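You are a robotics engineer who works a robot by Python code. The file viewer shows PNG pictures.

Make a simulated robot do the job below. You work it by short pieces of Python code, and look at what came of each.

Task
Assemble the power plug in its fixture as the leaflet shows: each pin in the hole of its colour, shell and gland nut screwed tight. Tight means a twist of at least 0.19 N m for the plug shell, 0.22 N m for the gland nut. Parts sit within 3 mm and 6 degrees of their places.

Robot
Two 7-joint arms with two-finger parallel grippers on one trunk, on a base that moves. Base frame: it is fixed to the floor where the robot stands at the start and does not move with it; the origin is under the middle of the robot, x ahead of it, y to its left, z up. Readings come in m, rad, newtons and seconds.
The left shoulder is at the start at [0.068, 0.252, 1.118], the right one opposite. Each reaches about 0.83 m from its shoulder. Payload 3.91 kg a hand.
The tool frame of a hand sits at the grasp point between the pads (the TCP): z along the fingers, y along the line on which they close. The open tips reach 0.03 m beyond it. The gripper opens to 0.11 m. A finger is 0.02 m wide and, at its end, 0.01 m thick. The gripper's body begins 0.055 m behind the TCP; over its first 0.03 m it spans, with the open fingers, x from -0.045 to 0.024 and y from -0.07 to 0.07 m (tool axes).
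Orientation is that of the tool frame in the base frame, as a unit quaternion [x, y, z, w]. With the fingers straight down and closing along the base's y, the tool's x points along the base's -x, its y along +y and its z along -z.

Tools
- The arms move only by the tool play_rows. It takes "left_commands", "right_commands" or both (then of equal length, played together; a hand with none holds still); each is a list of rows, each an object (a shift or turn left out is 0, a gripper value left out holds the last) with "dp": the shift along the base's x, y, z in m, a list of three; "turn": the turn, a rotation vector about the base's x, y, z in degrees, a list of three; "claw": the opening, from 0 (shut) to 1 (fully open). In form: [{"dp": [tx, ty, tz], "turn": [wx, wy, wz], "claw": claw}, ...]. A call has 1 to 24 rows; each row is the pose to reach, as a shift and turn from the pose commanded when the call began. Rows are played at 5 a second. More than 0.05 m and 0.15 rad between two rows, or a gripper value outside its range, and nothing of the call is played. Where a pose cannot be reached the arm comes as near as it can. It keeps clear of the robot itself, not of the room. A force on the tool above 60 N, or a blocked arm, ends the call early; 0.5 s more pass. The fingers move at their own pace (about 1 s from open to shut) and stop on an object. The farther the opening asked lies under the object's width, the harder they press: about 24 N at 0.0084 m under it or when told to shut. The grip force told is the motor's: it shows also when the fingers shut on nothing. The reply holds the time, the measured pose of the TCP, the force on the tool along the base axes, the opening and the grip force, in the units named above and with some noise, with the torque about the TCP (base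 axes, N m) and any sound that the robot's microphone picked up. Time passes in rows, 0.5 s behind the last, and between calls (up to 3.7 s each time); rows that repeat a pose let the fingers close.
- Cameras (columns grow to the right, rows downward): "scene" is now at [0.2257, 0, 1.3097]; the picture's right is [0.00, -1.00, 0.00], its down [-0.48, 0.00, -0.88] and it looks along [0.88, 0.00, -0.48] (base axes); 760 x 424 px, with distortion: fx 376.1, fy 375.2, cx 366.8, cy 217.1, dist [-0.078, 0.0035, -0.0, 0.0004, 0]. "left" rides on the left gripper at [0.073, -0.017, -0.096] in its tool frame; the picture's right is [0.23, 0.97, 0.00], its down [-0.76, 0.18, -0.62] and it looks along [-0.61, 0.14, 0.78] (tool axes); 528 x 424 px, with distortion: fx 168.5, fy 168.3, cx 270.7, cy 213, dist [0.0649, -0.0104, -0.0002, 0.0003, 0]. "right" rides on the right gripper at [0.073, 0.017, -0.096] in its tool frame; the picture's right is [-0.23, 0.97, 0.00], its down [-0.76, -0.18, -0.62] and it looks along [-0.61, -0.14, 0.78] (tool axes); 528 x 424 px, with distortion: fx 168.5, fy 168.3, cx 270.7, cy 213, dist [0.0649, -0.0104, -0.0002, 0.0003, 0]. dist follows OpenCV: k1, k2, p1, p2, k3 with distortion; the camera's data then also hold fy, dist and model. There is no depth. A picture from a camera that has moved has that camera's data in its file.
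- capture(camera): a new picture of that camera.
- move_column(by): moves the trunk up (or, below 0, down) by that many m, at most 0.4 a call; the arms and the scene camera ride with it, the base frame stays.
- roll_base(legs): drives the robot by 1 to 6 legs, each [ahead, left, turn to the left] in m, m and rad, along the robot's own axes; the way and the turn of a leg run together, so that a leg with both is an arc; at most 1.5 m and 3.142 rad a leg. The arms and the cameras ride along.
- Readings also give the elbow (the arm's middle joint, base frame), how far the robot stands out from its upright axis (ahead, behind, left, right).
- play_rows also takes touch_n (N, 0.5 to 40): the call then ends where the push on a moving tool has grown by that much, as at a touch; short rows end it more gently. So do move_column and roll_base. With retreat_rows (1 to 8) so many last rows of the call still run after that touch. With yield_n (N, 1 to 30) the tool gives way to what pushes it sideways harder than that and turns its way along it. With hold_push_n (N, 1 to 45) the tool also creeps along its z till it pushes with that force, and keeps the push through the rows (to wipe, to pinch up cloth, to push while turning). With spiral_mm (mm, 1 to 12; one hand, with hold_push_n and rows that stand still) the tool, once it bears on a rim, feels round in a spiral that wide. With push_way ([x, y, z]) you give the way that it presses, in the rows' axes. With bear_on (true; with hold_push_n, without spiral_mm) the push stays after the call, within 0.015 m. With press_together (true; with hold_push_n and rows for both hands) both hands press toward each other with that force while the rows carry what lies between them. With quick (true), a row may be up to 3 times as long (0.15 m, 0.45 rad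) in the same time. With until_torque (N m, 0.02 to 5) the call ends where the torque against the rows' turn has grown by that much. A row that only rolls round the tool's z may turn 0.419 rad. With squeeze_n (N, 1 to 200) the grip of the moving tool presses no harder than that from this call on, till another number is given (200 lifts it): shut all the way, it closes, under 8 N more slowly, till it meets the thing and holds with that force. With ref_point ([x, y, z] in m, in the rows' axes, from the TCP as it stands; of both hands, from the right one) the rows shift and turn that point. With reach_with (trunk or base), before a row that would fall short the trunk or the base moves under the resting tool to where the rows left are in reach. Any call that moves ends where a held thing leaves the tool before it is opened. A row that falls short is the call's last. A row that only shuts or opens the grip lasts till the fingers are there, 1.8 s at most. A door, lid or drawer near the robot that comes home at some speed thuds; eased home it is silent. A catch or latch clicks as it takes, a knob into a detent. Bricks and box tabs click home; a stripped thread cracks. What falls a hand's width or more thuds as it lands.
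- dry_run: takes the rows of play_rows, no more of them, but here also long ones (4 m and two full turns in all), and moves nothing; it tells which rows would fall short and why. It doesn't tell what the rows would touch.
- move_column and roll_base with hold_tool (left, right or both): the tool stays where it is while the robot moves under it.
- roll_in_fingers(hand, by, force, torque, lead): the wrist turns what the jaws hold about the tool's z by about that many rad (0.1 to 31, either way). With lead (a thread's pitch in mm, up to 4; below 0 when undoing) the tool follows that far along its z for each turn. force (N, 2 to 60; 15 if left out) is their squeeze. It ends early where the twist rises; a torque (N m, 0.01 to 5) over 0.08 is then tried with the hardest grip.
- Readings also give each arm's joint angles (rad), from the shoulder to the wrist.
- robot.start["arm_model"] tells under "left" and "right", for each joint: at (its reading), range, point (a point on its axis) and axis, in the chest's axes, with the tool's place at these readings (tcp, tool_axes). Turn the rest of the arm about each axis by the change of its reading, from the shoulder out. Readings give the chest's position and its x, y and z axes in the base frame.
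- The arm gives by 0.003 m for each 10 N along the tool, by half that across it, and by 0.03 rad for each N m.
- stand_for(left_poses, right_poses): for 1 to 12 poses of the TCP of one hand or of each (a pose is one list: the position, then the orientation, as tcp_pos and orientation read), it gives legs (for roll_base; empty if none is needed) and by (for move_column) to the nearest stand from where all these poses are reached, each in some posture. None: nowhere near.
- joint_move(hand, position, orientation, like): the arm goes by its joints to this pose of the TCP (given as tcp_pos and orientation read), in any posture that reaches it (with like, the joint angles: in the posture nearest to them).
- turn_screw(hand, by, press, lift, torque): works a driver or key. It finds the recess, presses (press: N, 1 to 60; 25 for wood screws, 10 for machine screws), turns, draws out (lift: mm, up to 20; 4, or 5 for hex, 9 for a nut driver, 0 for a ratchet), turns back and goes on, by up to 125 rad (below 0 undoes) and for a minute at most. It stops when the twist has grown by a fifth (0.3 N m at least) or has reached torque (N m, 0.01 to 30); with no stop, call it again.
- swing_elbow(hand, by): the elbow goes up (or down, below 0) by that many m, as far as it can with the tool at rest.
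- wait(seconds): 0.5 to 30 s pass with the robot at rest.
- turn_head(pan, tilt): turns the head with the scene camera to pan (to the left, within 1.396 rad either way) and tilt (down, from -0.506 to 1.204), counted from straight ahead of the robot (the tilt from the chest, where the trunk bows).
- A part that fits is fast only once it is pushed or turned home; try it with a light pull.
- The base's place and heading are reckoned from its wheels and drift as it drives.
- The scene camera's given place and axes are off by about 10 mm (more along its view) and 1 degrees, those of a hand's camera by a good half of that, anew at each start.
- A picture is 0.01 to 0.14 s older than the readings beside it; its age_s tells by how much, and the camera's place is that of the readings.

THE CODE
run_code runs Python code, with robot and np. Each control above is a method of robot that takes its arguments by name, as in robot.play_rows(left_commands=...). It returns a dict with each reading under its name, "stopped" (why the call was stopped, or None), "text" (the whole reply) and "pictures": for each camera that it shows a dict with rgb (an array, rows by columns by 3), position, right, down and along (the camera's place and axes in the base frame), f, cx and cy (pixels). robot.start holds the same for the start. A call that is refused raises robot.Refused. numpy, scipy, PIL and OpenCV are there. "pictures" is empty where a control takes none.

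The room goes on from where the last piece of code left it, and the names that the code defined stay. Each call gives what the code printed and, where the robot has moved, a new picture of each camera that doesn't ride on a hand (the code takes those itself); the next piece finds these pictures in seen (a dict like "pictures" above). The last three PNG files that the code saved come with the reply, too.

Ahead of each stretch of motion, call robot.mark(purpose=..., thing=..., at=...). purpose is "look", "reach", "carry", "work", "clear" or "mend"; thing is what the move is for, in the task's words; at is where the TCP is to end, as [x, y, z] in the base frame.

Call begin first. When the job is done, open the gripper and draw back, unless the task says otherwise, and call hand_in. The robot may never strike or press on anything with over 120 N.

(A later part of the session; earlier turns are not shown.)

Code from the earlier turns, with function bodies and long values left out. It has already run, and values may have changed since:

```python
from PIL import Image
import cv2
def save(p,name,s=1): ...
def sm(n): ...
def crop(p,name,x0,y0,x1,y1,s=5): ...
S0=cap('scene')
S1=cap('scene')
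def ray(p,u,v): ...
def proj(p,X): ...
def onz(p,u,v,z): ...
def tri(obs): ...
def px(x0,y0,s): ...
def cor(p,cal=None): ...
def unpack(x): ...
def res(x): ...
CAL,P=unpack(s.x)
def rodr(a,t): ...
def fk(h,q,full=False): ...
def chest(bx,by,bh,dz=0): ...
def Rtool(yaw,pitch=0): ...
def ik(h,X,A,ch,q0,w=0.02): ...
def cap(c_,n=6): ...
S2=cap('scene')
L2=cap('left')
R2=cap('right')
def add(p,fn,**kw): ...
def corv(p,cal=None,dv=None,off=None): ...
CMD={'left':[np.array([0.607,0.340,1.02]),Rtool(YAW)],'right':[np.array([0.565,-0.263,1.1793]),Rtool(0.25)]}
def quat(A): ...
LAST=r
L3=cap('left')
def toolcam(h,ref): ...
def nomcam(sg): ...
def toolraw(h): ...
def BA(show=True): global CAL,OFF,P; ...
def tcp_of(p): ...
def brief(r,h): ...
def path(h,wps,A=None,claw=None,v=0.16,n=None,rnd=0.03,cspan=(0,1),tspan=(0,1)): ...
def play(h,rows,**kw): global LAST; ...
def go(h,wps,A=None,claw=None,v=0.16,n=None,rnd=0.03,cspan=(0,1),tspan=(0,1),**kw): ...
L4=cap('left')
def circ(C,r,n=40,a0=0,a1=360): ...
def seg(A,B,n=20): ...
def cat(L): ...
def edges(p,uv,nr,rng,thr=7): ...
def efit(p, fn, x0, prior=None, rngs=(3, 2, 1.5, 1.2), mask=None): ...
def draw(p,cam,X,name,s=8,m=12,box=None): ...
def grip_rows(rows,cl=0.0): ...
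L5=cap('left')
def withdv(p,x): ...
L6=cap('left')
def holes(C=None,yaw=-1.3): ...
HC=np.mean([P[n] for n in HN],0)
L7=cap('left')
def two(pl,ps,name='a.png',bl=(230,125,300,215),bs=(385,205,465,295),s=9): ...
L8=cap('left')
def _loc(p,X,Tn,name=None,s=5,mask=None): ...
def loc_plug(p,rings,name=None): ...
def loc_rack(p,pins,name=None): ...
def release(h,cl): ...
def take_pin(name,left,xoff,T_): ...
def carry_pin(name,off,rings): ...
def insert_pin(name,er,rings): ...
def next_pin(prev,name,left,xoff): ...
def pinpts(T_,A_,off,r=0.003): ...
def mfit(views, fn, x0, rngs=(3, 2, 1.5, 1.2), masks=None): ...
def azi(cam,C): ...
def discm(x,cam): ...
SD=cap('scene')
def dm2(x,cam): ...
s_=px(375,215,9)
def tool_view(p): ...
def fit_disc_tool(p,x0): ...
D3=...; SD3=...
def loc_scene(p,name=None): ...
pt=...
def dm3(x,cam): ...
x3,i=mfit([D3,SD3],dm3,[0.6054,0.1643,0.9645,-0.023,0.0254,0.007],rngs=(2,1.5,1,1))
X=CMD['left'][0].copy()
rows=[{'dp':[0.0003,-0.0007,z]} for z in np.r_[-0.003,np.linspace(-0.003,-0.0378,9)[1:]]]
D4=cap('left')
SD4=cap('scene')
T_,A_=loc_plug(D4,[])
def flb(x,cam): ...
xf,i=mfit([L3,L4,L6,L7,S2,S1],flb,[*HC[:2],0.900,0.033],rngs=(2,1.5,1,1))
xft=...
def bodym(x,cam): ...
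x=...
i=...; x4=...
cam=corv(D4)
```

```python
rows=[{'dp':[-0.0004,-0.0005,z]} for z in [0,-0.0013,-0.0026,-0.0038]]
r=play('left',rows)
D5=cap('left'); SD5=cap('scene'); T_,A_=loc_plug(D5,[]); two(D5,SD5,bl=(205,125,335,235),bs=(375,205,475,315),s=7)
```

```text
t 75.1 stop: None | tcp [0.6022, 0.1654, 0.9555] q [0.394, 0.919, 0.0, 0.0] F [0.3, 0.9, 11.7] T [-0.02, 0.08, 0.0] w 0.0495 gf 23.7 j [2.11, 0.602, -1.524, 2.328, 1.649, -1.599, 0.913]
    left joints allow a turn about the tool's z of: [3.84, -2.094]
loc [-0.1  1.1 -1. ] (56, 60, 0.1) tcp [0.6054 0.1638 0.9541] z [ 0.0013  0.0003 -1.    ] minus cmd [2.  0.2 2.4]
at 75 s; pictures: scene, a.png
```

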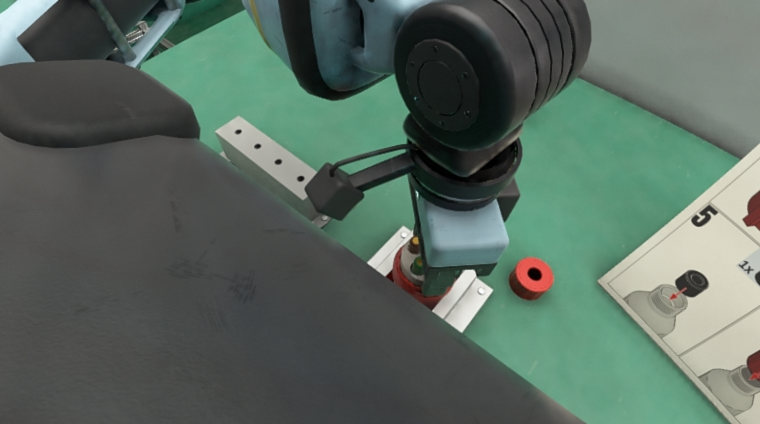

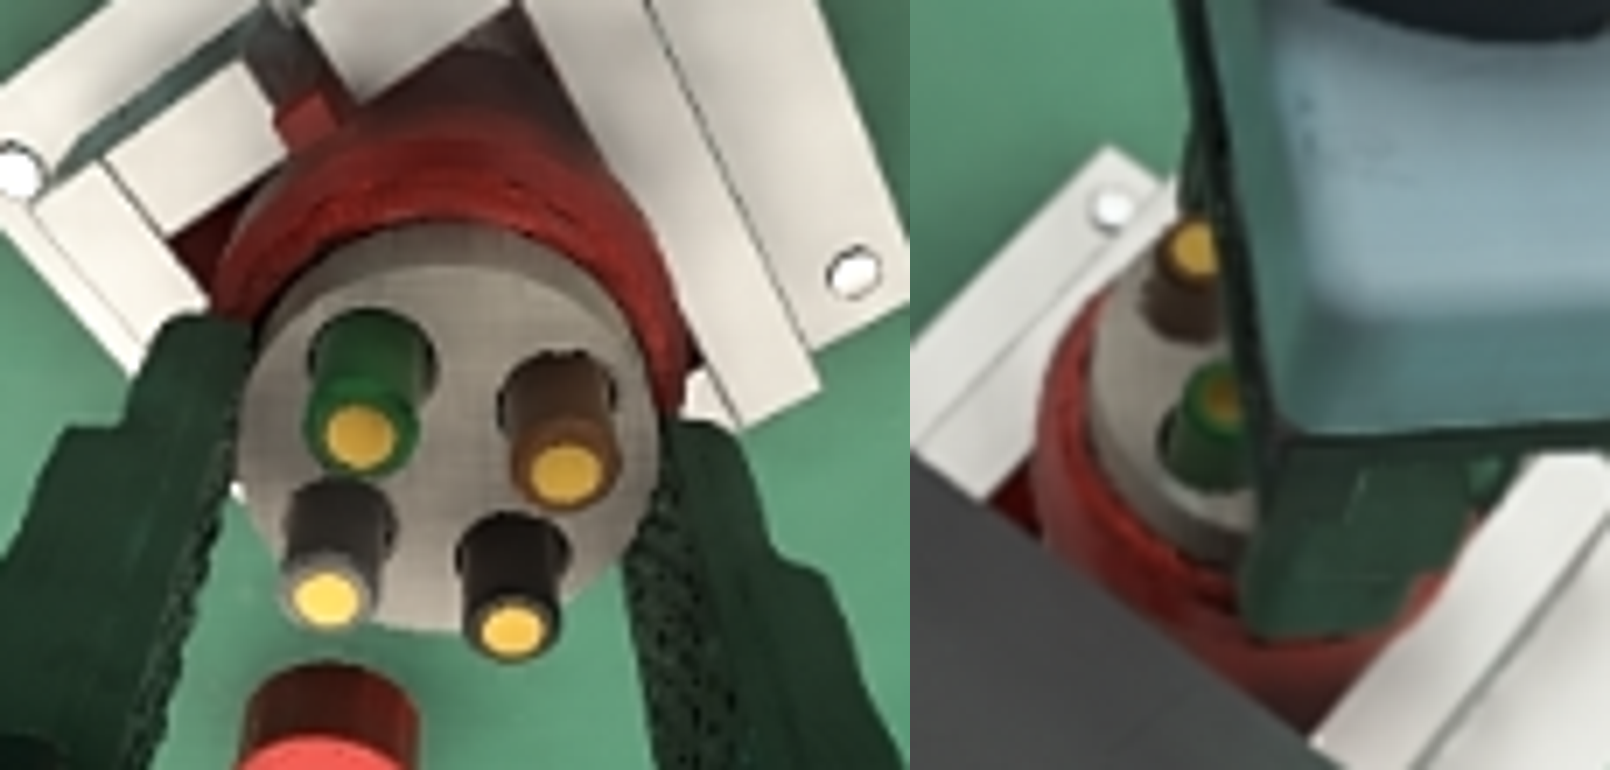

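```python
i1=crop(S0,'a.png',590,275,630,350,13); i2=crop(S1,'a.png',590,75,635,150,13); i3=crop(cap('right',10),'a.png',222,200,262,255,17).rotate(180)
im=Image.new('RGB',(i1.width+i2.width+i3.width,i1.height)); im.paste(i1,(0,0)); im.paste(i2,(i1.width,0)); im.paste(i3,(i1.width+i2.width,0)); im.save('a.png')
q=tool_view(D3); print('disc bottom in tool',mfit([q],lambda x,cam:circ([0,0,x[0]],0.0252,30,-50,30),[0.035],rngs=(2,1,1)),mfit([q],lambda x,cam:circ([0,0,x[0]],0.0252,30,-50,30),[0.0233],rngs=(2,1,1)))
z0=P['rtNR'][2]
draw(L5,corv(L5),np.vstack([circ([*P['black'][:2],z0],0.008,14,160,320)[0],circ([*P['green'][:2],z0+0.003],0.008,24)[0]]),'b.png',16,m=8)
```

```text
disc bottom in tool (array([0.0349]), ([30], 0.1)) (array([0.0228]), ([30], 0.1))
b.png origin 332 182 scale 16
at 75 s; pictures: a.png, b.png
```

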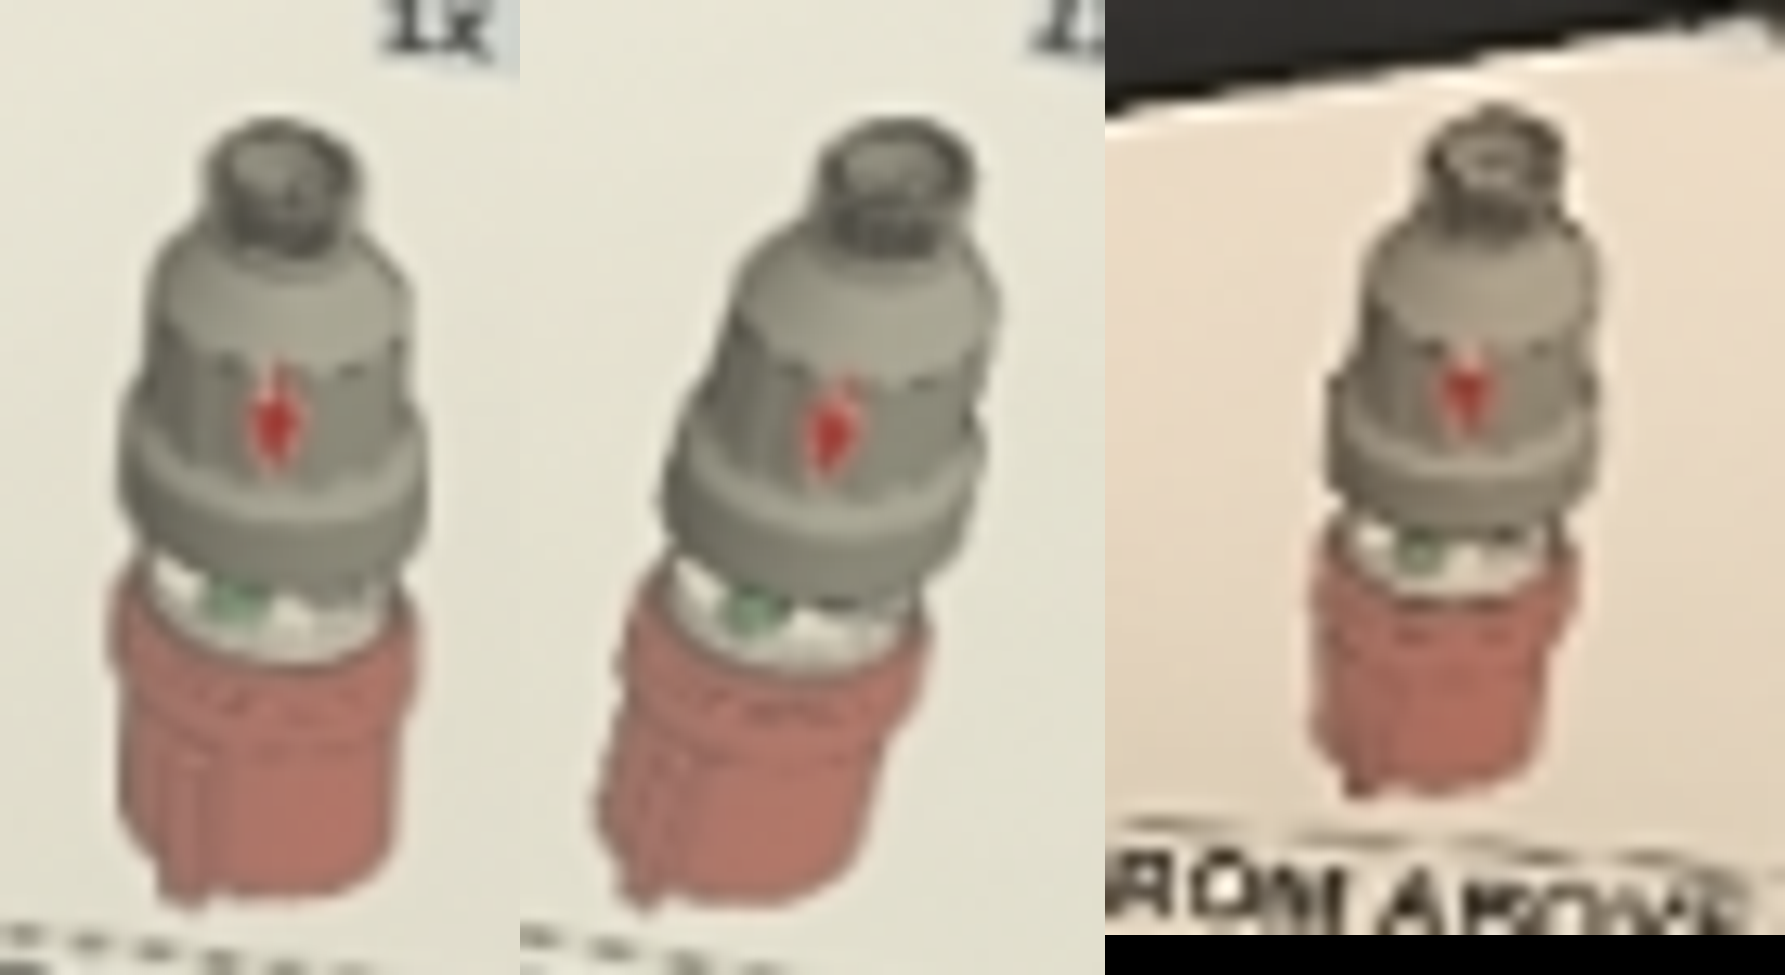

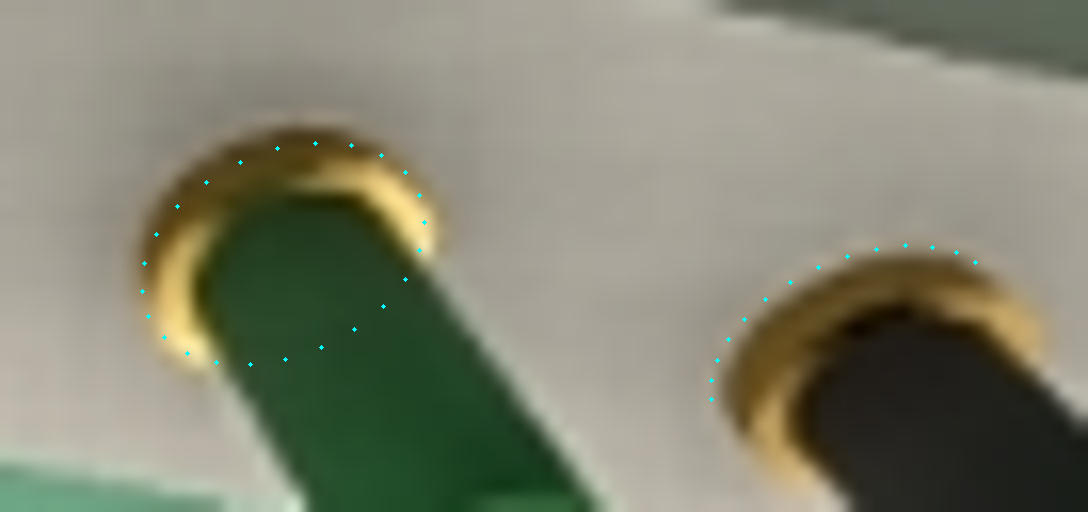

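```python
X=CMD['left'][0].copy()
r=play('left',[{'dp':[0,0,0]}]*6,hold_push_n=25); CMD['left'][0][:2]=X[:2]
D6=cap('left'); SD6=cap('scene'); T_,A_=loc_plug(D6,[]); two(D6,SD6,bl=(205,125,335,235),bs=(375,205,475,315),s=7)
```

```text
(commanded pose reset from the reading)
t 76.5 stop: None | tcp [0.6022, 0.1654, 0.9554] q [0.394, 0.919, 0.0, 0.0] F [-1.2, 4.4, 27.2] T [0.05, 0.17, 0.03] w 0.0495 gf 23.7 j [2.108, 0.602, -1.522, 2.327, 1.648, -1.599, 0.913]
    left_mean force: [-0.6, 3.14, 22.76]
    right_mean force: [-0.11, -0.05, 0.02]
    left joints allow a turn about the tool's z of: [3.84, -2.094]
loc [ 1.3  0.8 -1. ] (54, 60, 0.1) tcp [0.6055 0.1639 0.954 ] z [ 0.0009 -0.0006 -1.    ] minus cmd [ 2.1  0.2 -1.4]
at 77 s; pictures: scene, a.png
```

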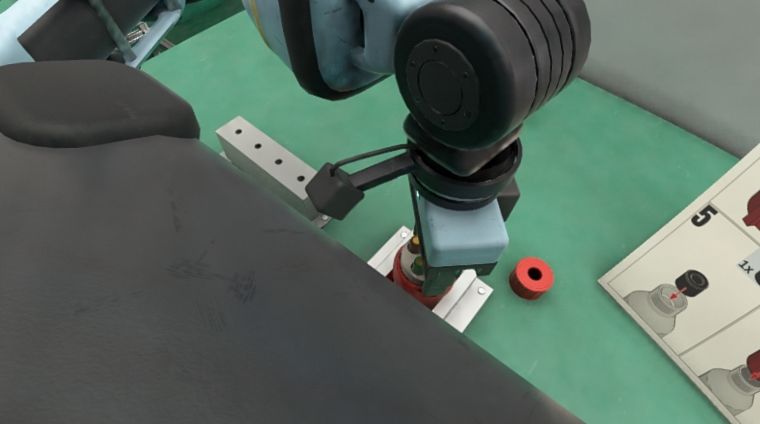

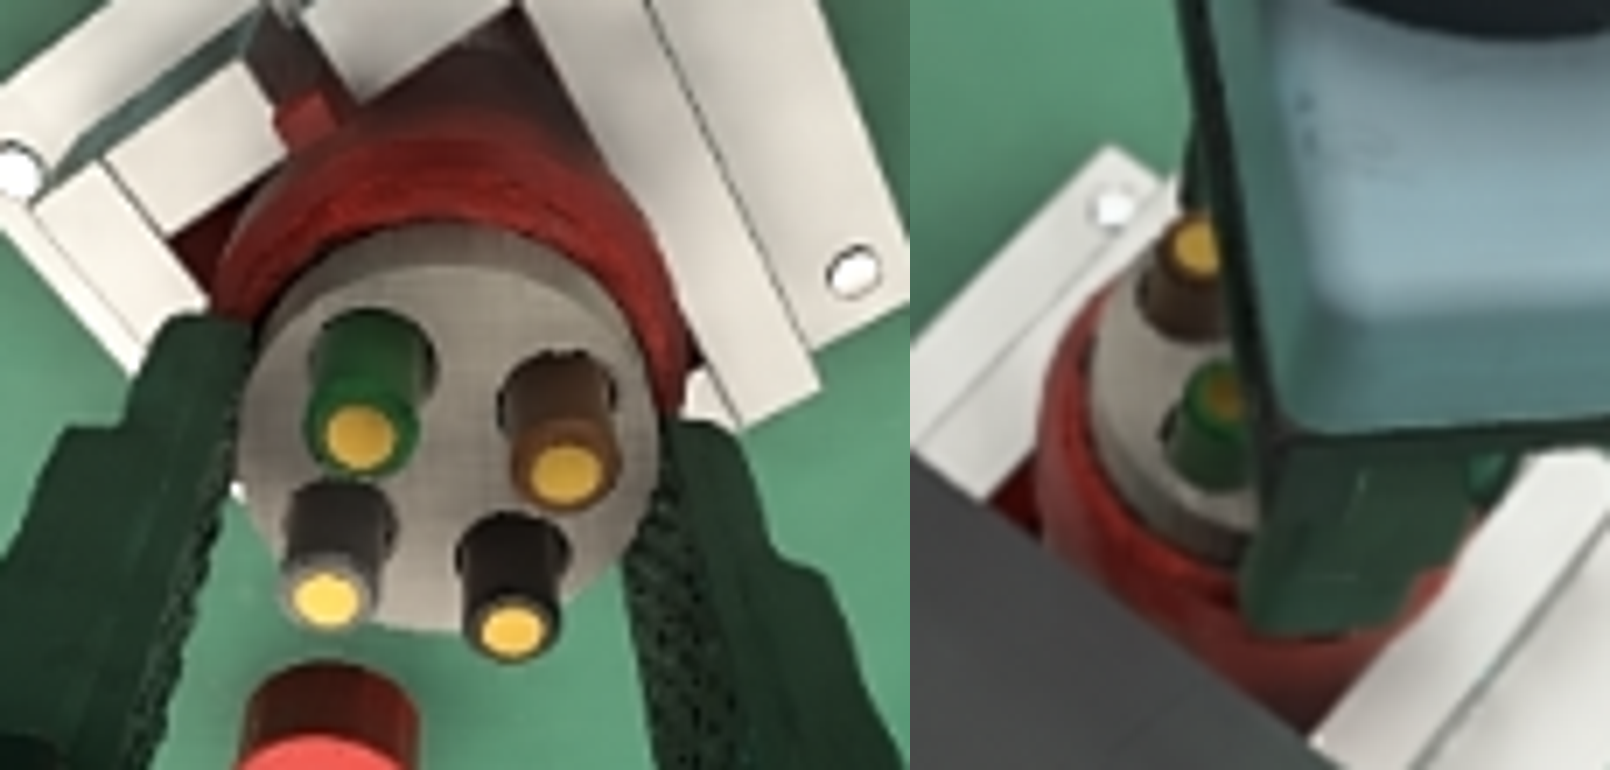

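```python
def pinm(x,cam,ks=range(4)):
    return cat([circ(np.array(x[:3])+x[4]*np.array([np.cos(x[3]+k*np.pi/2),np.sin(x[3]+k*np.pi/2),0]),x[5],20) for k in ks])
x,i=mfit([D6],lambda x,cam:pinm(np.r_[x[:4],0.01555,x[4]],cam),[*HC[:2],0.946,-0.023,0.0036]); print('pins D6',x,i)
x,i=mfit([D6,SD],pinm,np.r_[x[:4],0.01555,x[4]]); print('pins D6+SD',x,i)
x,i=mfit([D6,SD6],lambda x,cam:circ(x[:3],x[3],30,120,200) if cam['cam']=='scene' else circ(x[:3],x[3],60),[*HC[:2],0.931,0.0253],rngs=(2,1.5,1)); print('disc top',x,i)
# pin on the rack: top, sleeve foot, collar top edge, collar bottom edge
for n in ['green','black']:
    xp,i=mfit([L3,L4,L5,L6,S2,L2],lambda x,cam:circ(x[:3],x[3],20),[*P[n],0.0036],rngs=(1.5,1,1)); print(n,'top',xp,i)
    xc,i=mfit([L3,L4,L5,L6,S2],lambda x,cam:circ([xp[0],xp[1],x[0]],x[1],24,azi(cam,xp)+85,azi(cam,xp)+275),[0.9025,0.008],rngs=(1.5,1,1)); print(n,'collar bottom',xc,i)
print(P['rtNR'])
crop(L6,'a.png',385,160,500,225,12); crop(S1,'b.png',35,195,145,235,13)
```

```text
pins D6 [ 0.6056  0.1632  0.9452 -0.0151  0.0035] ([80], 0.12)
pins D6+SD [ 0.6051  0.1637  0.9462 -0.0119  0.0154  0.0036] ([80, 69], 0.18)
disc top [0.604  0.1649 0.934  0.0245] ([51, 22], 0.19)
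green top [0.6108 0.4227 0.9371 0.0035] ([20, 20, 20, 18, 18, 20], 0.12)
green collar bottom [0.9031 0.0076] ([24, 22, 23, 24, 24], 0.1)
black top [0.6117 0.4626 0.9371 0.0035] ([20, 20, 20, 20, 20, 20], 0.1)
black collar bottom [0.9033 0.0078] ([22, 24, 24, 17, 24], 0.1)
[0.5888 0.319  0.9024]
at 77 s; pictures: a.png, b.png
```

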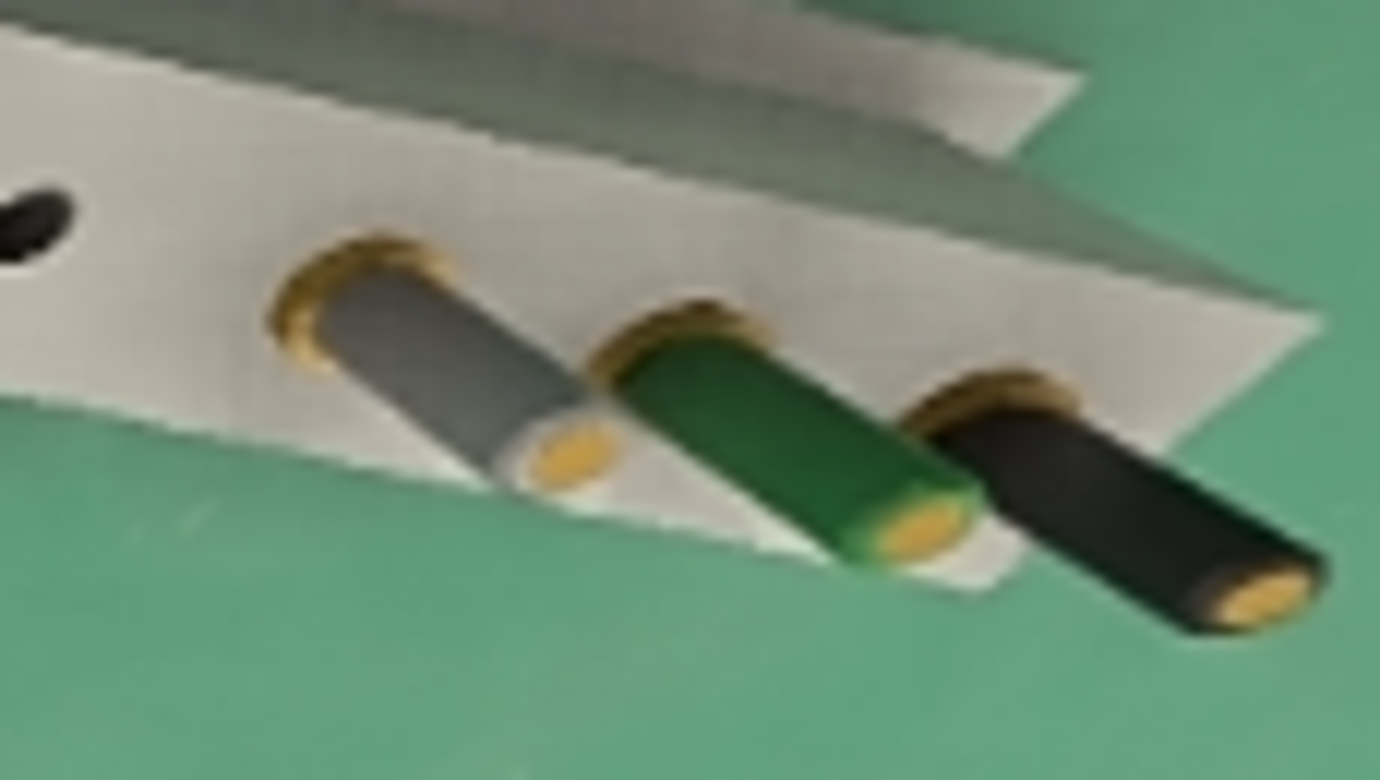

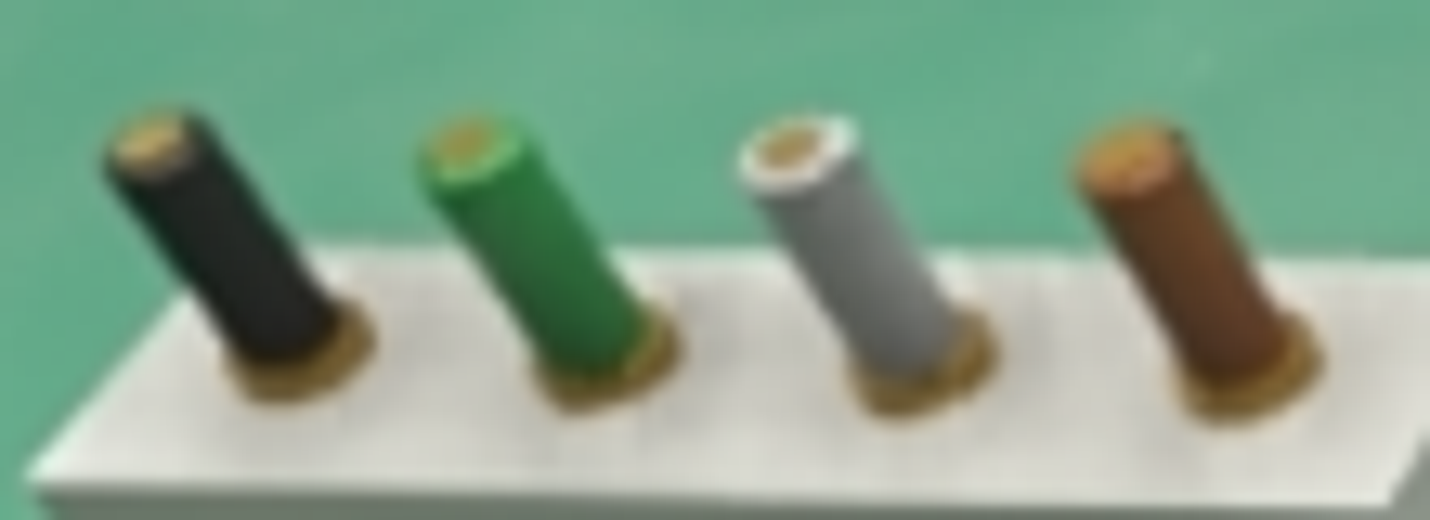

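```python
def shift(p,q,box):
    x0,y0,x1,y1=box; g=lambda v:cv2.GaussianBlur(v['rgb'].astype(np.float32).mean(2),(0,0),0.7)
    A=g(p)[y0:y1,x0:x1]; B=g(q); W=np.array([[1,0,x0],[0,1,y0]],np.float32)
    try: cc_,W=cv2.findTransformECC(A,B,W,cv2.MOTION_TRANSLATION,(3,200,1e-6),None,1)
    except Exception as ex: return None
    return np.round(W[:,2]-[x0,y0],2)
for nm,bx in dict(fixture=(300,125,335,180),key=(238,130,258,148),bodyR=(290,155,308,180),green=(248,178,265,193),black=(270,208,286,221),disc=(260,160,280,168)).items(): print(nm,shift(D4,D5,bx),shift(D4,D6,bx))
Rn=cap('right'); crop(Rn,'a.png',440,20,528,150,7)
cam=corv(D6); T_,A_=tcp_of(D6)
im=dict(D6); im['rgb']=(255*(D6['rgb']/255.)**0.6).astype(np.uint8)
draw(im,cam,np.vstack([circ([0.6056,0.1635,0.9196],0.0264,40)[0]]),'b.png',11,m=25)
```

```text
fixture [0.27 0.03] [ 0.32 -0.04]
key [0.33 0.06] [ 0.26 -0.11]
bodyR [0.21 0.12] [0.27 0.13]
green [0.01 0.19] [0.01 0.33]
black [0.07 0.19] [0.09 0.25]
disc [-0.05  0.02] [-0.06  0.01]
b.png origin 213 130 scale 11
at 77 s; pictures: a.png, b.png
```

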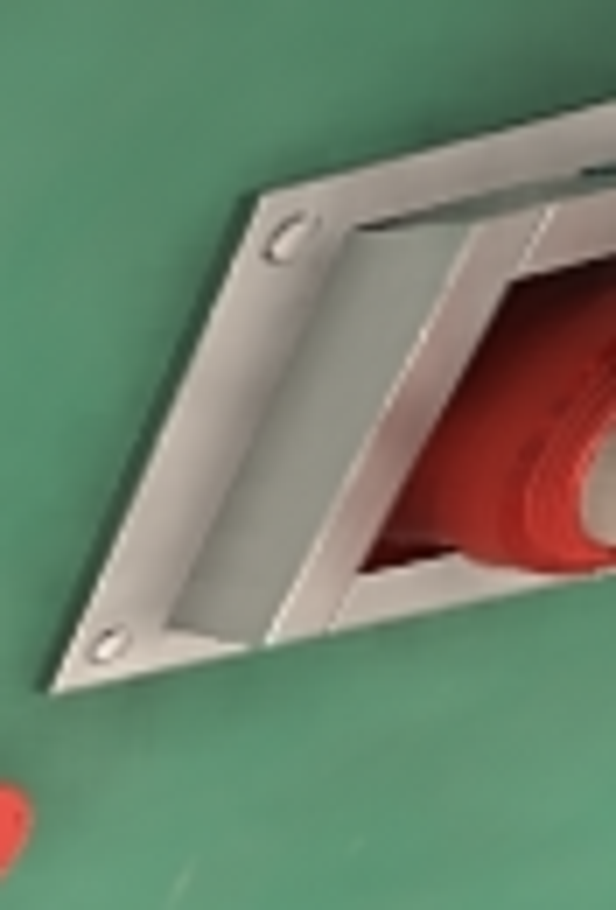

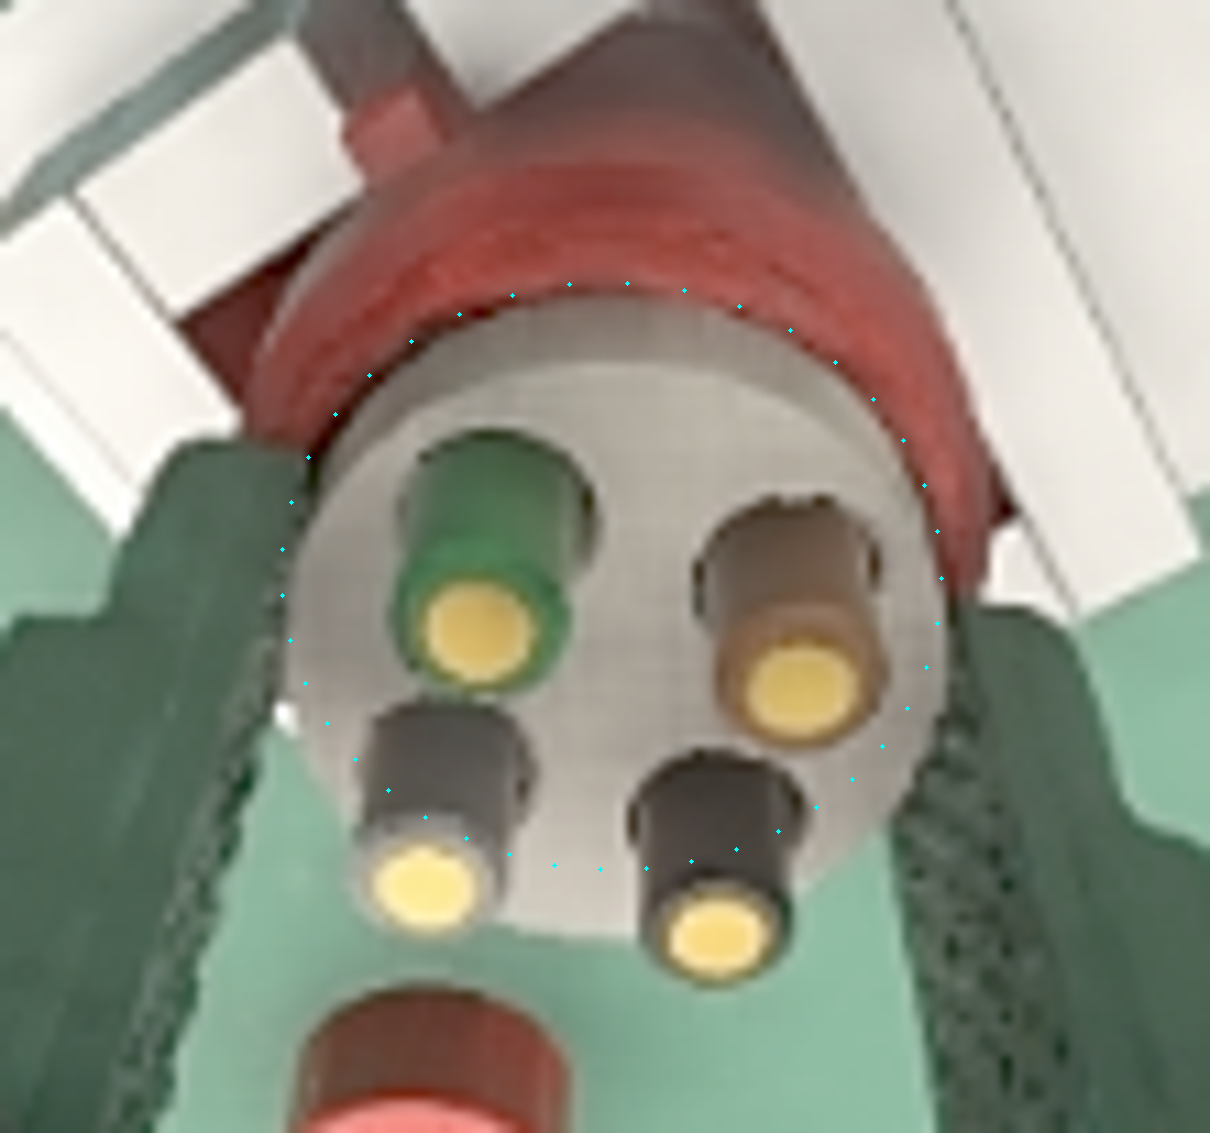

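```python
robot.mark(purpose="clear",thing="pin retainer disc",at=np.round(CMD['left'][0],3).tolist())
r=play('left',release('left',0.52))
D7=cap('left'); SD7=cap('scene'); T_,A_=loc_plug(D7,[]); two(D7,SD7,bl=(205,125,335,235),bs=(375,205,475,315),s=7)
```

```text
t 77.7 stop: None | tcp [0.6045, 0.1642, 0.955] q [0.394, 0.919, 0.0, -0.001] F [0.2, 0.4, -0.1] T [0.02, 0.01, -0.02] w 0.0571 gf 0.1 j [2.108, 0.6, -1.52, 2.325, 1.651, -1.602, 0.911]
    left_mean force: [-0.04, -0.12, 0.6]
    right_mean force: [0.01, -0.05, 0.21]
    left joints allow a turn about the tool's z of: [3.84, -2.094]
loc [ 0.3 -0.4 -0.4] (56, 60, 0.09) tcp [0.6064 0.1635 0.9543] z [-0.0017  0.0028 -1.    ] minus cmd [ 3.  -0.2 -1.1]
at 78 s; pictures: scene, a.png
```

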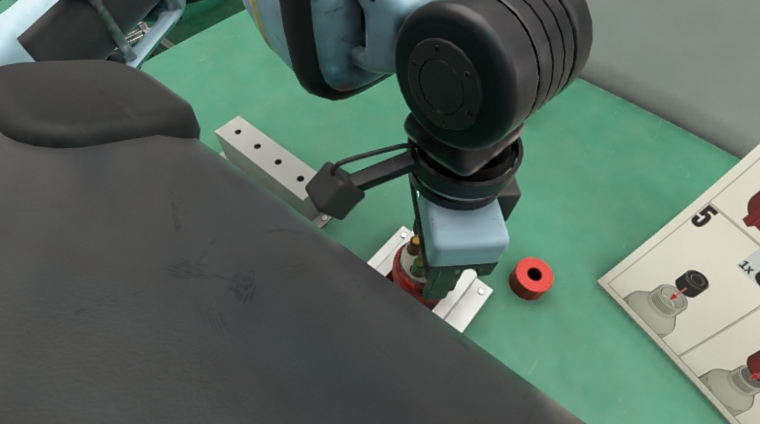

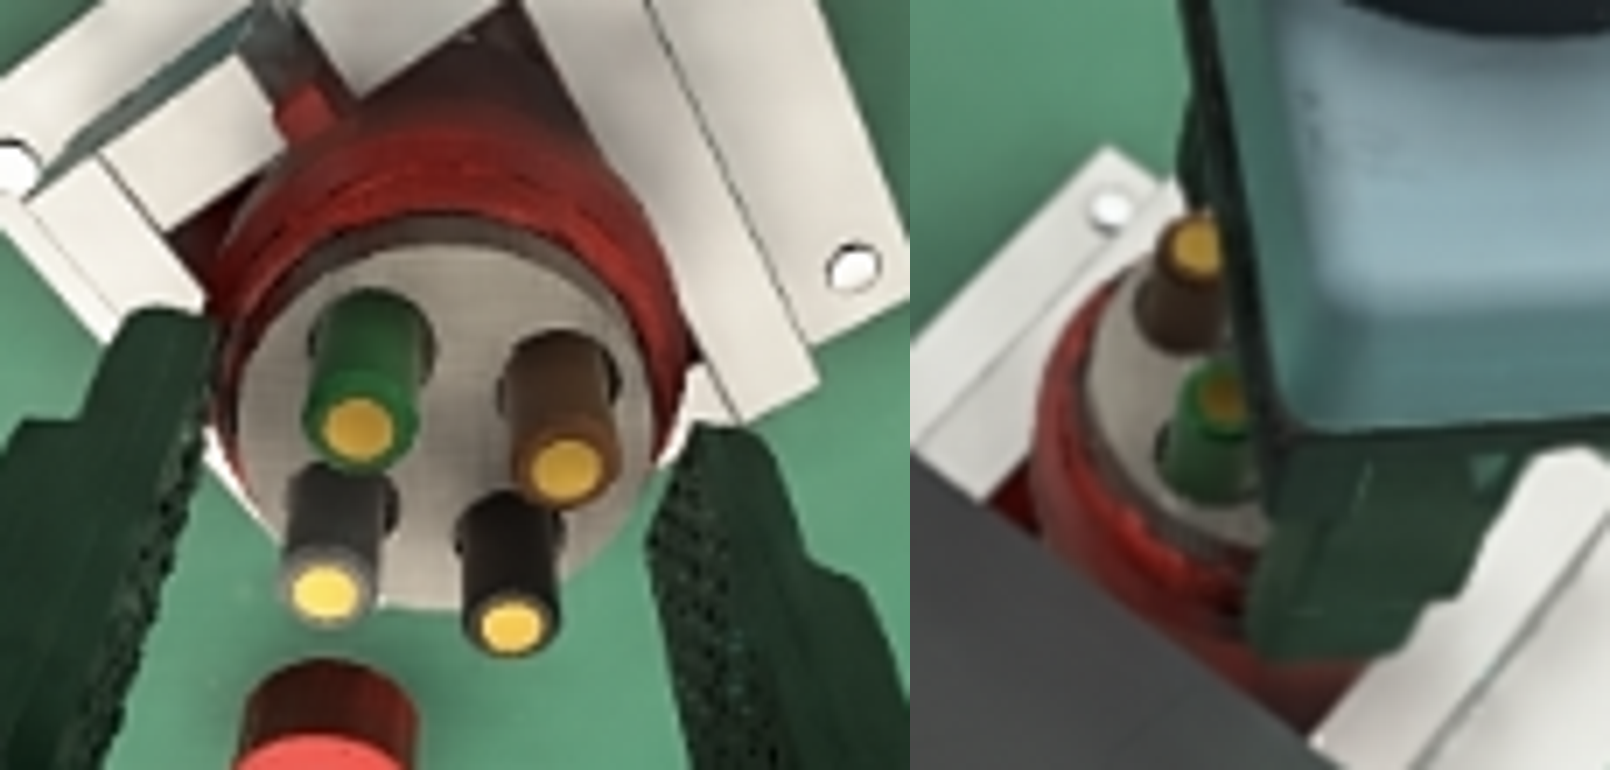

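```python
xb,i=mfit([D7],bodym,xf[:2],rngs=(2,1.5,1)); print('body',xb,i)
def dtop(x,cam):
    az=azi(cam,HC); return cat([circ(x[:3],0.0252,50,az+45,az+315),circ(x[:3],0.0252,5,az-10,az+10)])
for v,z in((D6,0.931),(D7,0.927)):
    x,i=mfit([v],dtop,[*xb,z],rngs=(2,1.5,1)); print('disc free',x,i)
    x,i=mfit([v],lambda y,cam:dtop(np.r_[xb,y],cam),[z],rngs=(2,1.5,1)); print('disc concentric',x,i)
draw(D7,corv(D7),np.vstack([dtop(np.r_[xb,x],corv(D7))[0]]),'b.png',10,m=15)
xs,i=mfit([S2,S1,R2,SD],lambda x,cam:circ(x[:3],x[3],24),[*P['shell'],0.0105],rngs=(2,1.5,1)); print('shell bore',xs,i)
prof=[(xs[2],xs[3]),(xs[2],0.014),(xs[2]-0.015,0.014),(xs[2]-0.039,0.0265),(0.867,0.0275),(0.863,0.032),(0.847,0.032)]
draw(S2,corv(S2),np.vstack([circ([xs[0],xs[1],z],r_,20,100,310)[0] for z,r_ in prof]),'a.png',12)
```

```text
body [0.6056 0.1634] ([57], 0.15)
disc free [0.6058 0.1638 0.9305] ([52], 0.11)
disc concentric [0.9306] ([53], 0.3)
disc free [0.6059 0.1636 0.9271] ([52], 0.13)
disc concentric [0.9275] ([50], 0.29)
b.png origin 222 144 scale 10
shell bore [0.9556 0.2389 0.9401 0.0121] ([24, 24, 24, 24], 0.19)
a.png origin 473 36 scale 12
at 78 s; pictures: b.png, a.png
```

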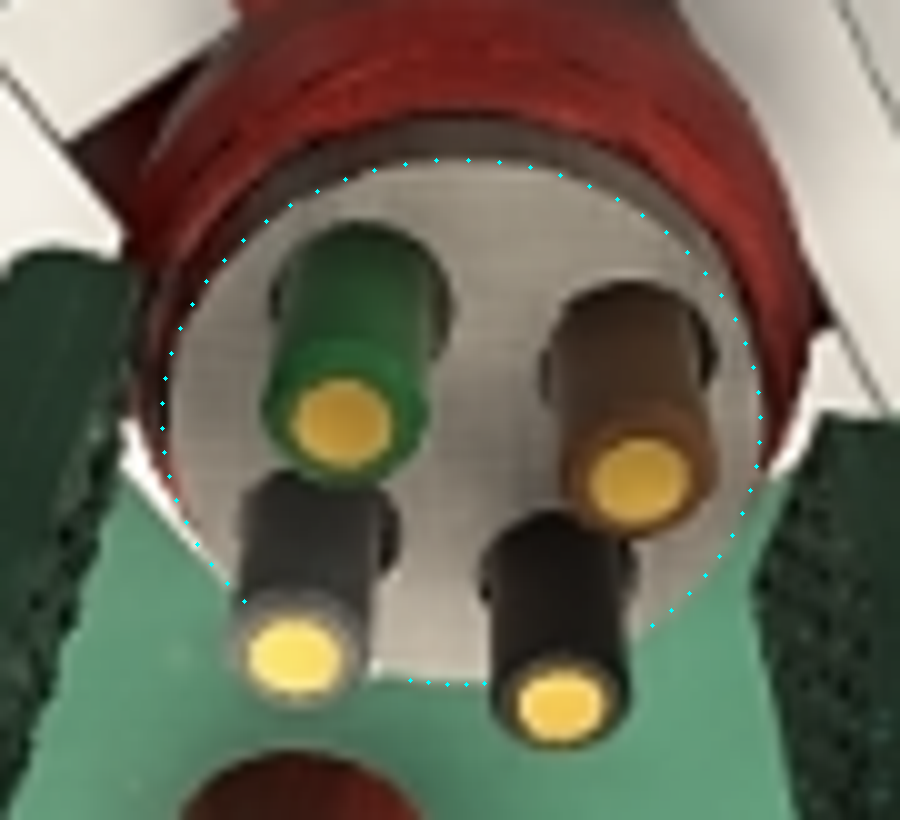

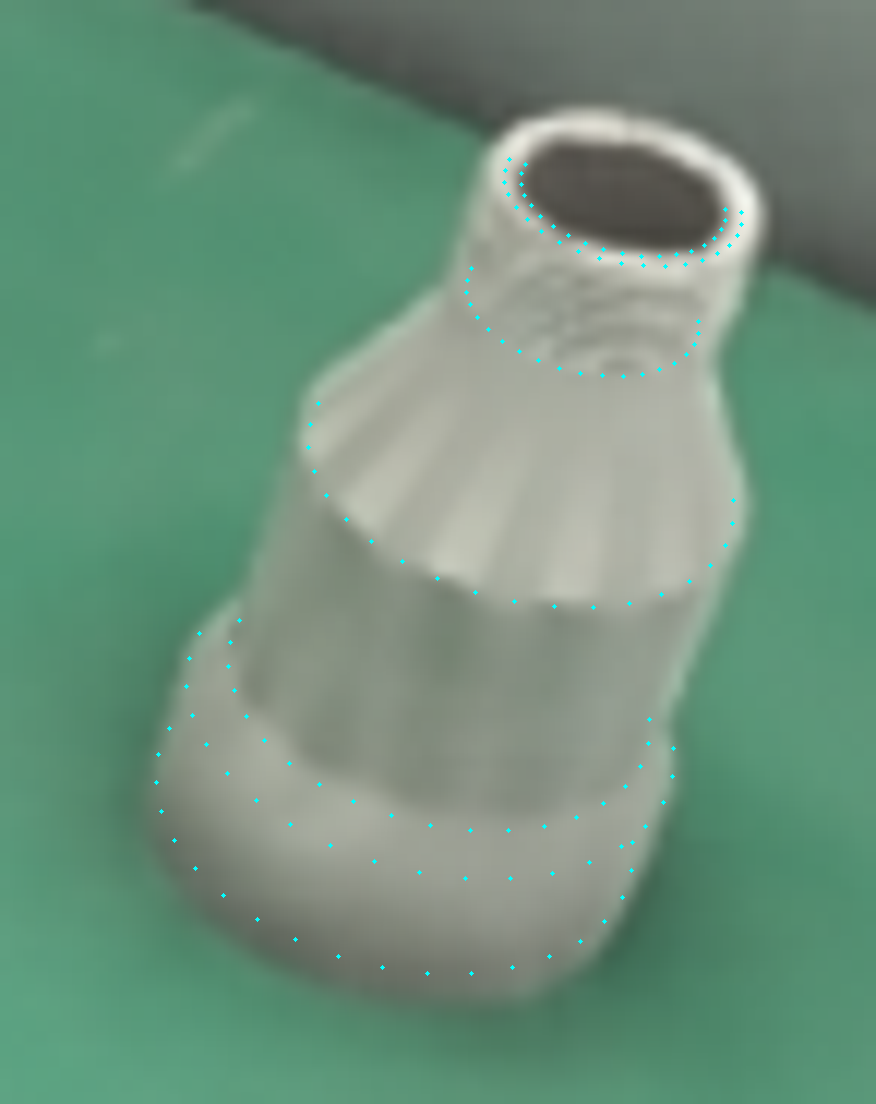

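```python
CMD['left'][0]=np.array([0.6050,0.1647,0.9555])
X=CMD['left'][0].copy()
robot.mark(purpose="work",thing="pin retainer disc",at=[0.604,0.165,0.962])
rows=[{'dp':[-0.0003,0,0.006]},{'dp':[-0.0006,0,0.011]},{'dp':[-0.0006,0,0.011],'claw':0.362}]
play('left',rows)
r=play('left',[{'dp':[0,0,0]}]*7,hold_push_n=22); CMD['left'][0][:2]=X[:2]+[-0.0006,0]
D8=cap('left'); SD8=cap('scene'); T_,A_=loc_plug(D8,[]); two(D8,SD8,bl=(205,125,335,235),bs=(375,205,475,315),s=7)
x,i=mfit([D8],lambda x,cam:cat([circ(x[:3],0.0252,40,azi(cam,HC)+115,azi(cam,HC)+235),circ(x[:3],0.0252,8,azi(cam,HC)-10,azi(cam,HC)+10)]),[*xb,0.927],rngs=(2,1.5,1)); print('disc',x,i)
```

```text
t 78.6 stop: None | tcp [0.6025, 0.1646, 0.956] q [0.394, 0.919, 0.0, -0.001] F [-0.9, -0.1, -0.6] T [0.03, 0.03, -0.02] w 0.0495 gf 24.1 j [2.11, 0.6, -1.518, 2.33, 1.655, -1.604, 0.918]
    left joints allow a turn about the tool's z of: [3.84, -2.094]
(commanded pose reset from the reading)
t 80.2 stop: None | tcp [0.6022, 0.1639, 0.9546] q [0.394, 0.919, 0.0, 0.001] F [-0.5, 3.3, 23.4] T [0.05, 0.1, -0.02] w 0.0495 gf 23.9 j [2.105, 0.602, -1.518, 2.33, 1.646, -1.602, 0.915]
    left_mean force: [-0.65, 2.12, 19.04]
    right_mean force: [-0.13, -0.04, -0.16]
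    left joints allow a turn about the tool's z of: [3.84, -2.094]
loc [ 1.3  0.2 -0.1] (55, 60, 0.1) tcp [0.6047 0.1637 0.954 ] z [ 0.0005 -0.0007 -1.    ] minus cmd [ 0.3 -1.  -0.6]
disc [0.6054 0.1631 0.9266] ([46], 0.09)
at 80 s; pictures: scene, a.png
```

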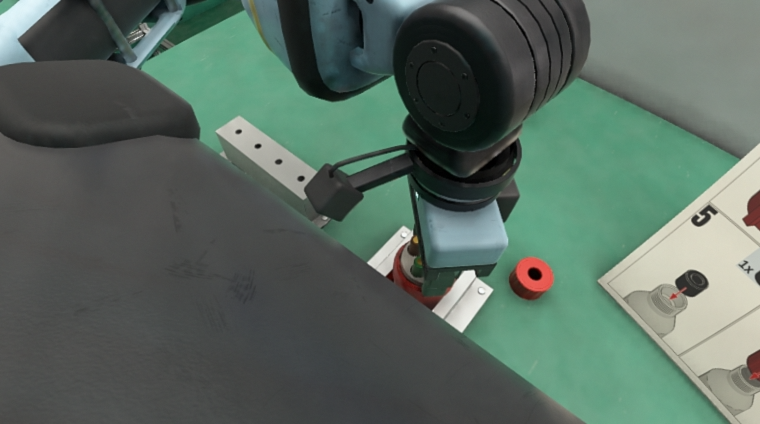

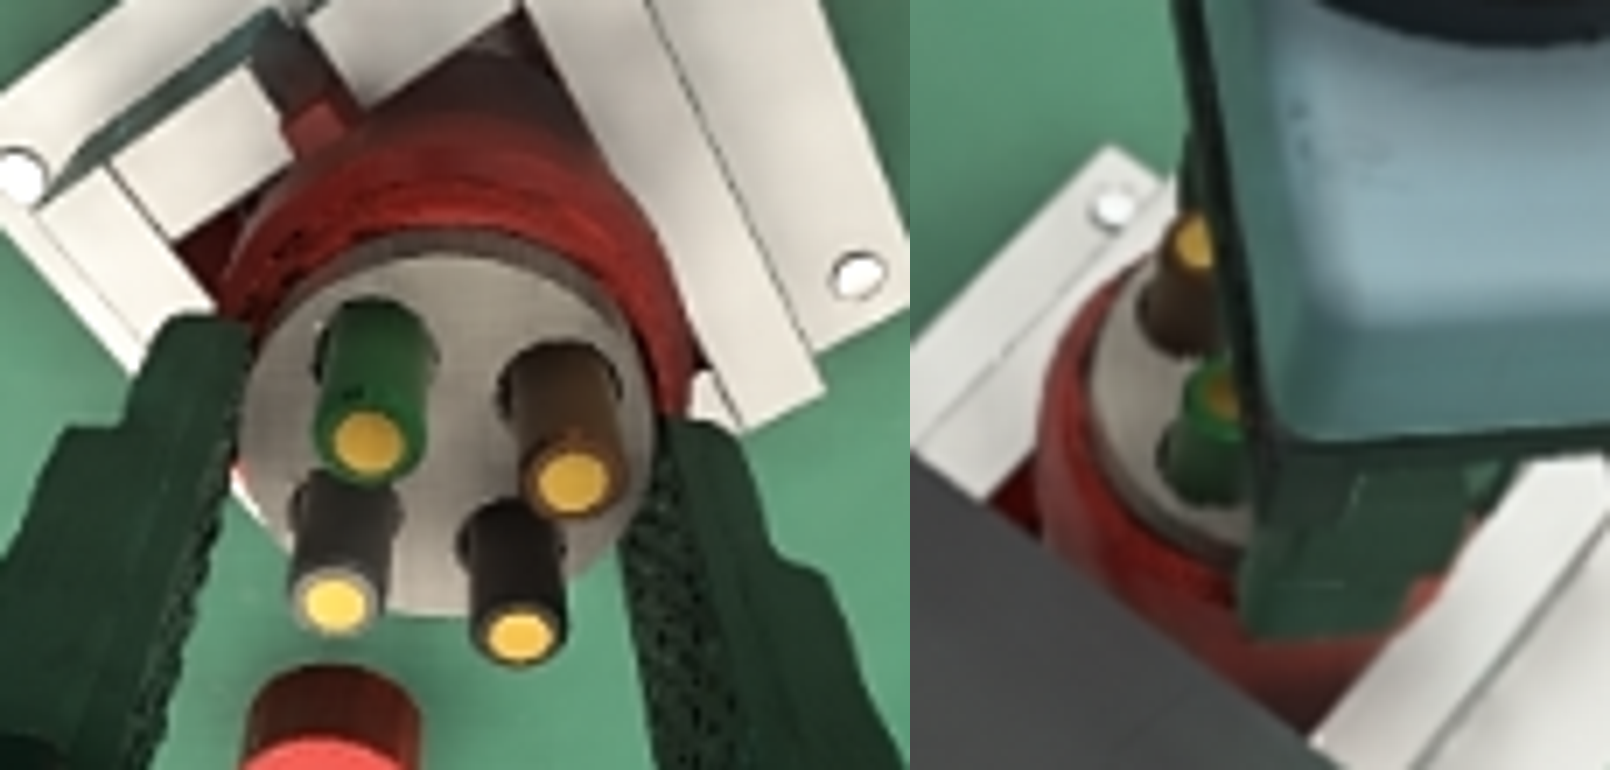

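```python
for v in (D6,D7,D8):
    xp,i=mfit([v],lambda x,cam:pinm(np.r_[x[:2],0.9452,x[2],x[3],x[4]],cam),[*HC[:2],-0.023,0.01555,0.0036]); 
    x,i2=mfit([v],lambda y,cam:dtop(np.r_[xp[0]+y[1]*0.55,xp[1]+y[1]*0.83,y[0]],cam),[0.931 if v is D6 else 0.927,0],rngs=(2,1.5,1)); print(xp,i,'disc',x,i2,'protrusion',0.9452-x[0])
print(LAST['text'])
```

```text
[ 0.6056  0.1632 -0.0155  0.0155  0.0035] ([80], 0.11) disc [0.9303 0.0006] ([52], 0.1) protrusion 0.014919810379778076
[ 0.6059  0.1632 -0.0231  0.0156  0.0035] ([80], 0.1) disc [0.9267 0.0003] ([52], 0.11) protrusion 0.018469921249364973
[ 0.6059  0.1634 -0.017   0.0155  0.0035] ([80], 0.1) disc [ 0.9262 -0.0004] ([52], 0.16) protrusion 0.01895142581290754
clock: 80.2
left_tcp_pos: [0.6022, 0.1639, 0.9546]
left_orientation: [0.394, 0.919, 0.0, 0.001]
left_ft_force: [-0.5, 3.3, 23.4]
left_mean force: [-0.65, 2.12, 19.04]
left_wrist_torque: [0.05, 0.1, -0.02]
left_gripper_width: 0.0495
left_finger_force: 23.9
left_joint angles: [2.105, 0.602, -1.518, 2.33, 1.646, -1.602, 0.915]
left_elbow: [0.6201, 0.4733, 1.1336]
right_tcp_pos: [0.5649, -0.2626, 1.1793]
right_orientation: [-0.002, 1.0, -0.001, 0.0]
right_ft_force: [-0.5, -0.2, -0.5]
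right_mean force: [-0.13, -0.04, -0.16]
right_wrist_torque: [-0.03, -0.04, 0.0]
right_gripper_width: 0.1101
right_finger_force: 0.1
right_joint angles: [2.882, 1.223, -1.564, 2.189, -0.845, 2.002, -2.009]
right_elbow: [0.4315, -0.4994, 1.2219]
left joints allow a turn about the tool's z of: [3.84, -2.094]
trunk travel left (down, up): [-0.383, 0.131]
robot x, y, heading: [0.2679, 0.054, 0.005]
stands out: [0.421, 0.298, 0.478, 0.622]
chest position: [0.3137, 0.0551, 1.129]
chest axes: [[0.8811, 0.0039, -0.4729], [-0.0044, 1.0, 0.0], [0.4729, 0.0021, 0.8811]]
head pan, tilt: [0.698, 1.0]
at 80 s; pictures: none, as the robot has not moved
```

```python
X=CMD['left'][0]; E=np.array([0.9545,0.2395,0])
robot.mark(purpose="clear",thing="pin retainer disc",at=np.round(X,3).tolist())
play('left',release('left',0.52))
rows=path('left',[[X[0],X[1],1.04],[E[0],E[1],1.04],[E[0],E[1],0.995]],claw=0.74,cspan=(0.2,0.6),rnd=[0.035,0.04])
t=robot.dry_run(left_commands=rows)['text']; print(t)
print(robot.dry_run(left_commands=rows[3::4]+[{'dp':(np.array([E[0],E[1],0.905])-X).tolist()}])['text'])
if 'every row' in t:
    robot.mark(purpose="reach",thing="plug shell",at=[0.9545,0.2395,0.907])
    play('left',rows)
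    H1=cap('left'); crop(H1,'a.png',185,110,355,250,7); print(tcp_of(H1),CMD['left'][0])
```

```text
t 81.3 stop: None | tcp [0.6039, 0.1634, 0.9553] q [0.394, 0.919, 0.0, -0.001] F [-1.3, 0.2, 0.7] T [-0.01, 0.0, 0.01] w 0.0576 gf 0.0 j [2.105, 0.6, -1.517, 2.327, 1.649, -1.606, 0.915]
    left_mean force: [0.01, 0.33, -0.06]
    right_mean force: [0.12, -0.08, 0.32]
    left joints allow a turn about the tool's z of: [3.84, -2.094]
every row is in reach
every row is in reach
t 85.8 stop: None | tcp [0.9526, 0.2385, 0.9861] q [0.395, 0.919, 0.001, 0.0] F [-0.5, -0.3, -0.4] T [-0.02, -0.04, -0.01] w 0.0822 gf 0.0 j [2.129, 0.183, -1.482, 0.62, 1.525, -1.681, -0.379]
    left joints allow a turn about the tool's z of: [2.618, -3.316]
(array([0.9544, 0.2363, 0.9855]), array([[-0.6875,  0.7261, -0.    ],
       [ 0.7261,  0.6875, -0.0009],
       [-0.0007, -0.0007, -1.    ]])) [0.9545 0.2395 0.995 ]
at 86 s; pictures: scene, a.png
```

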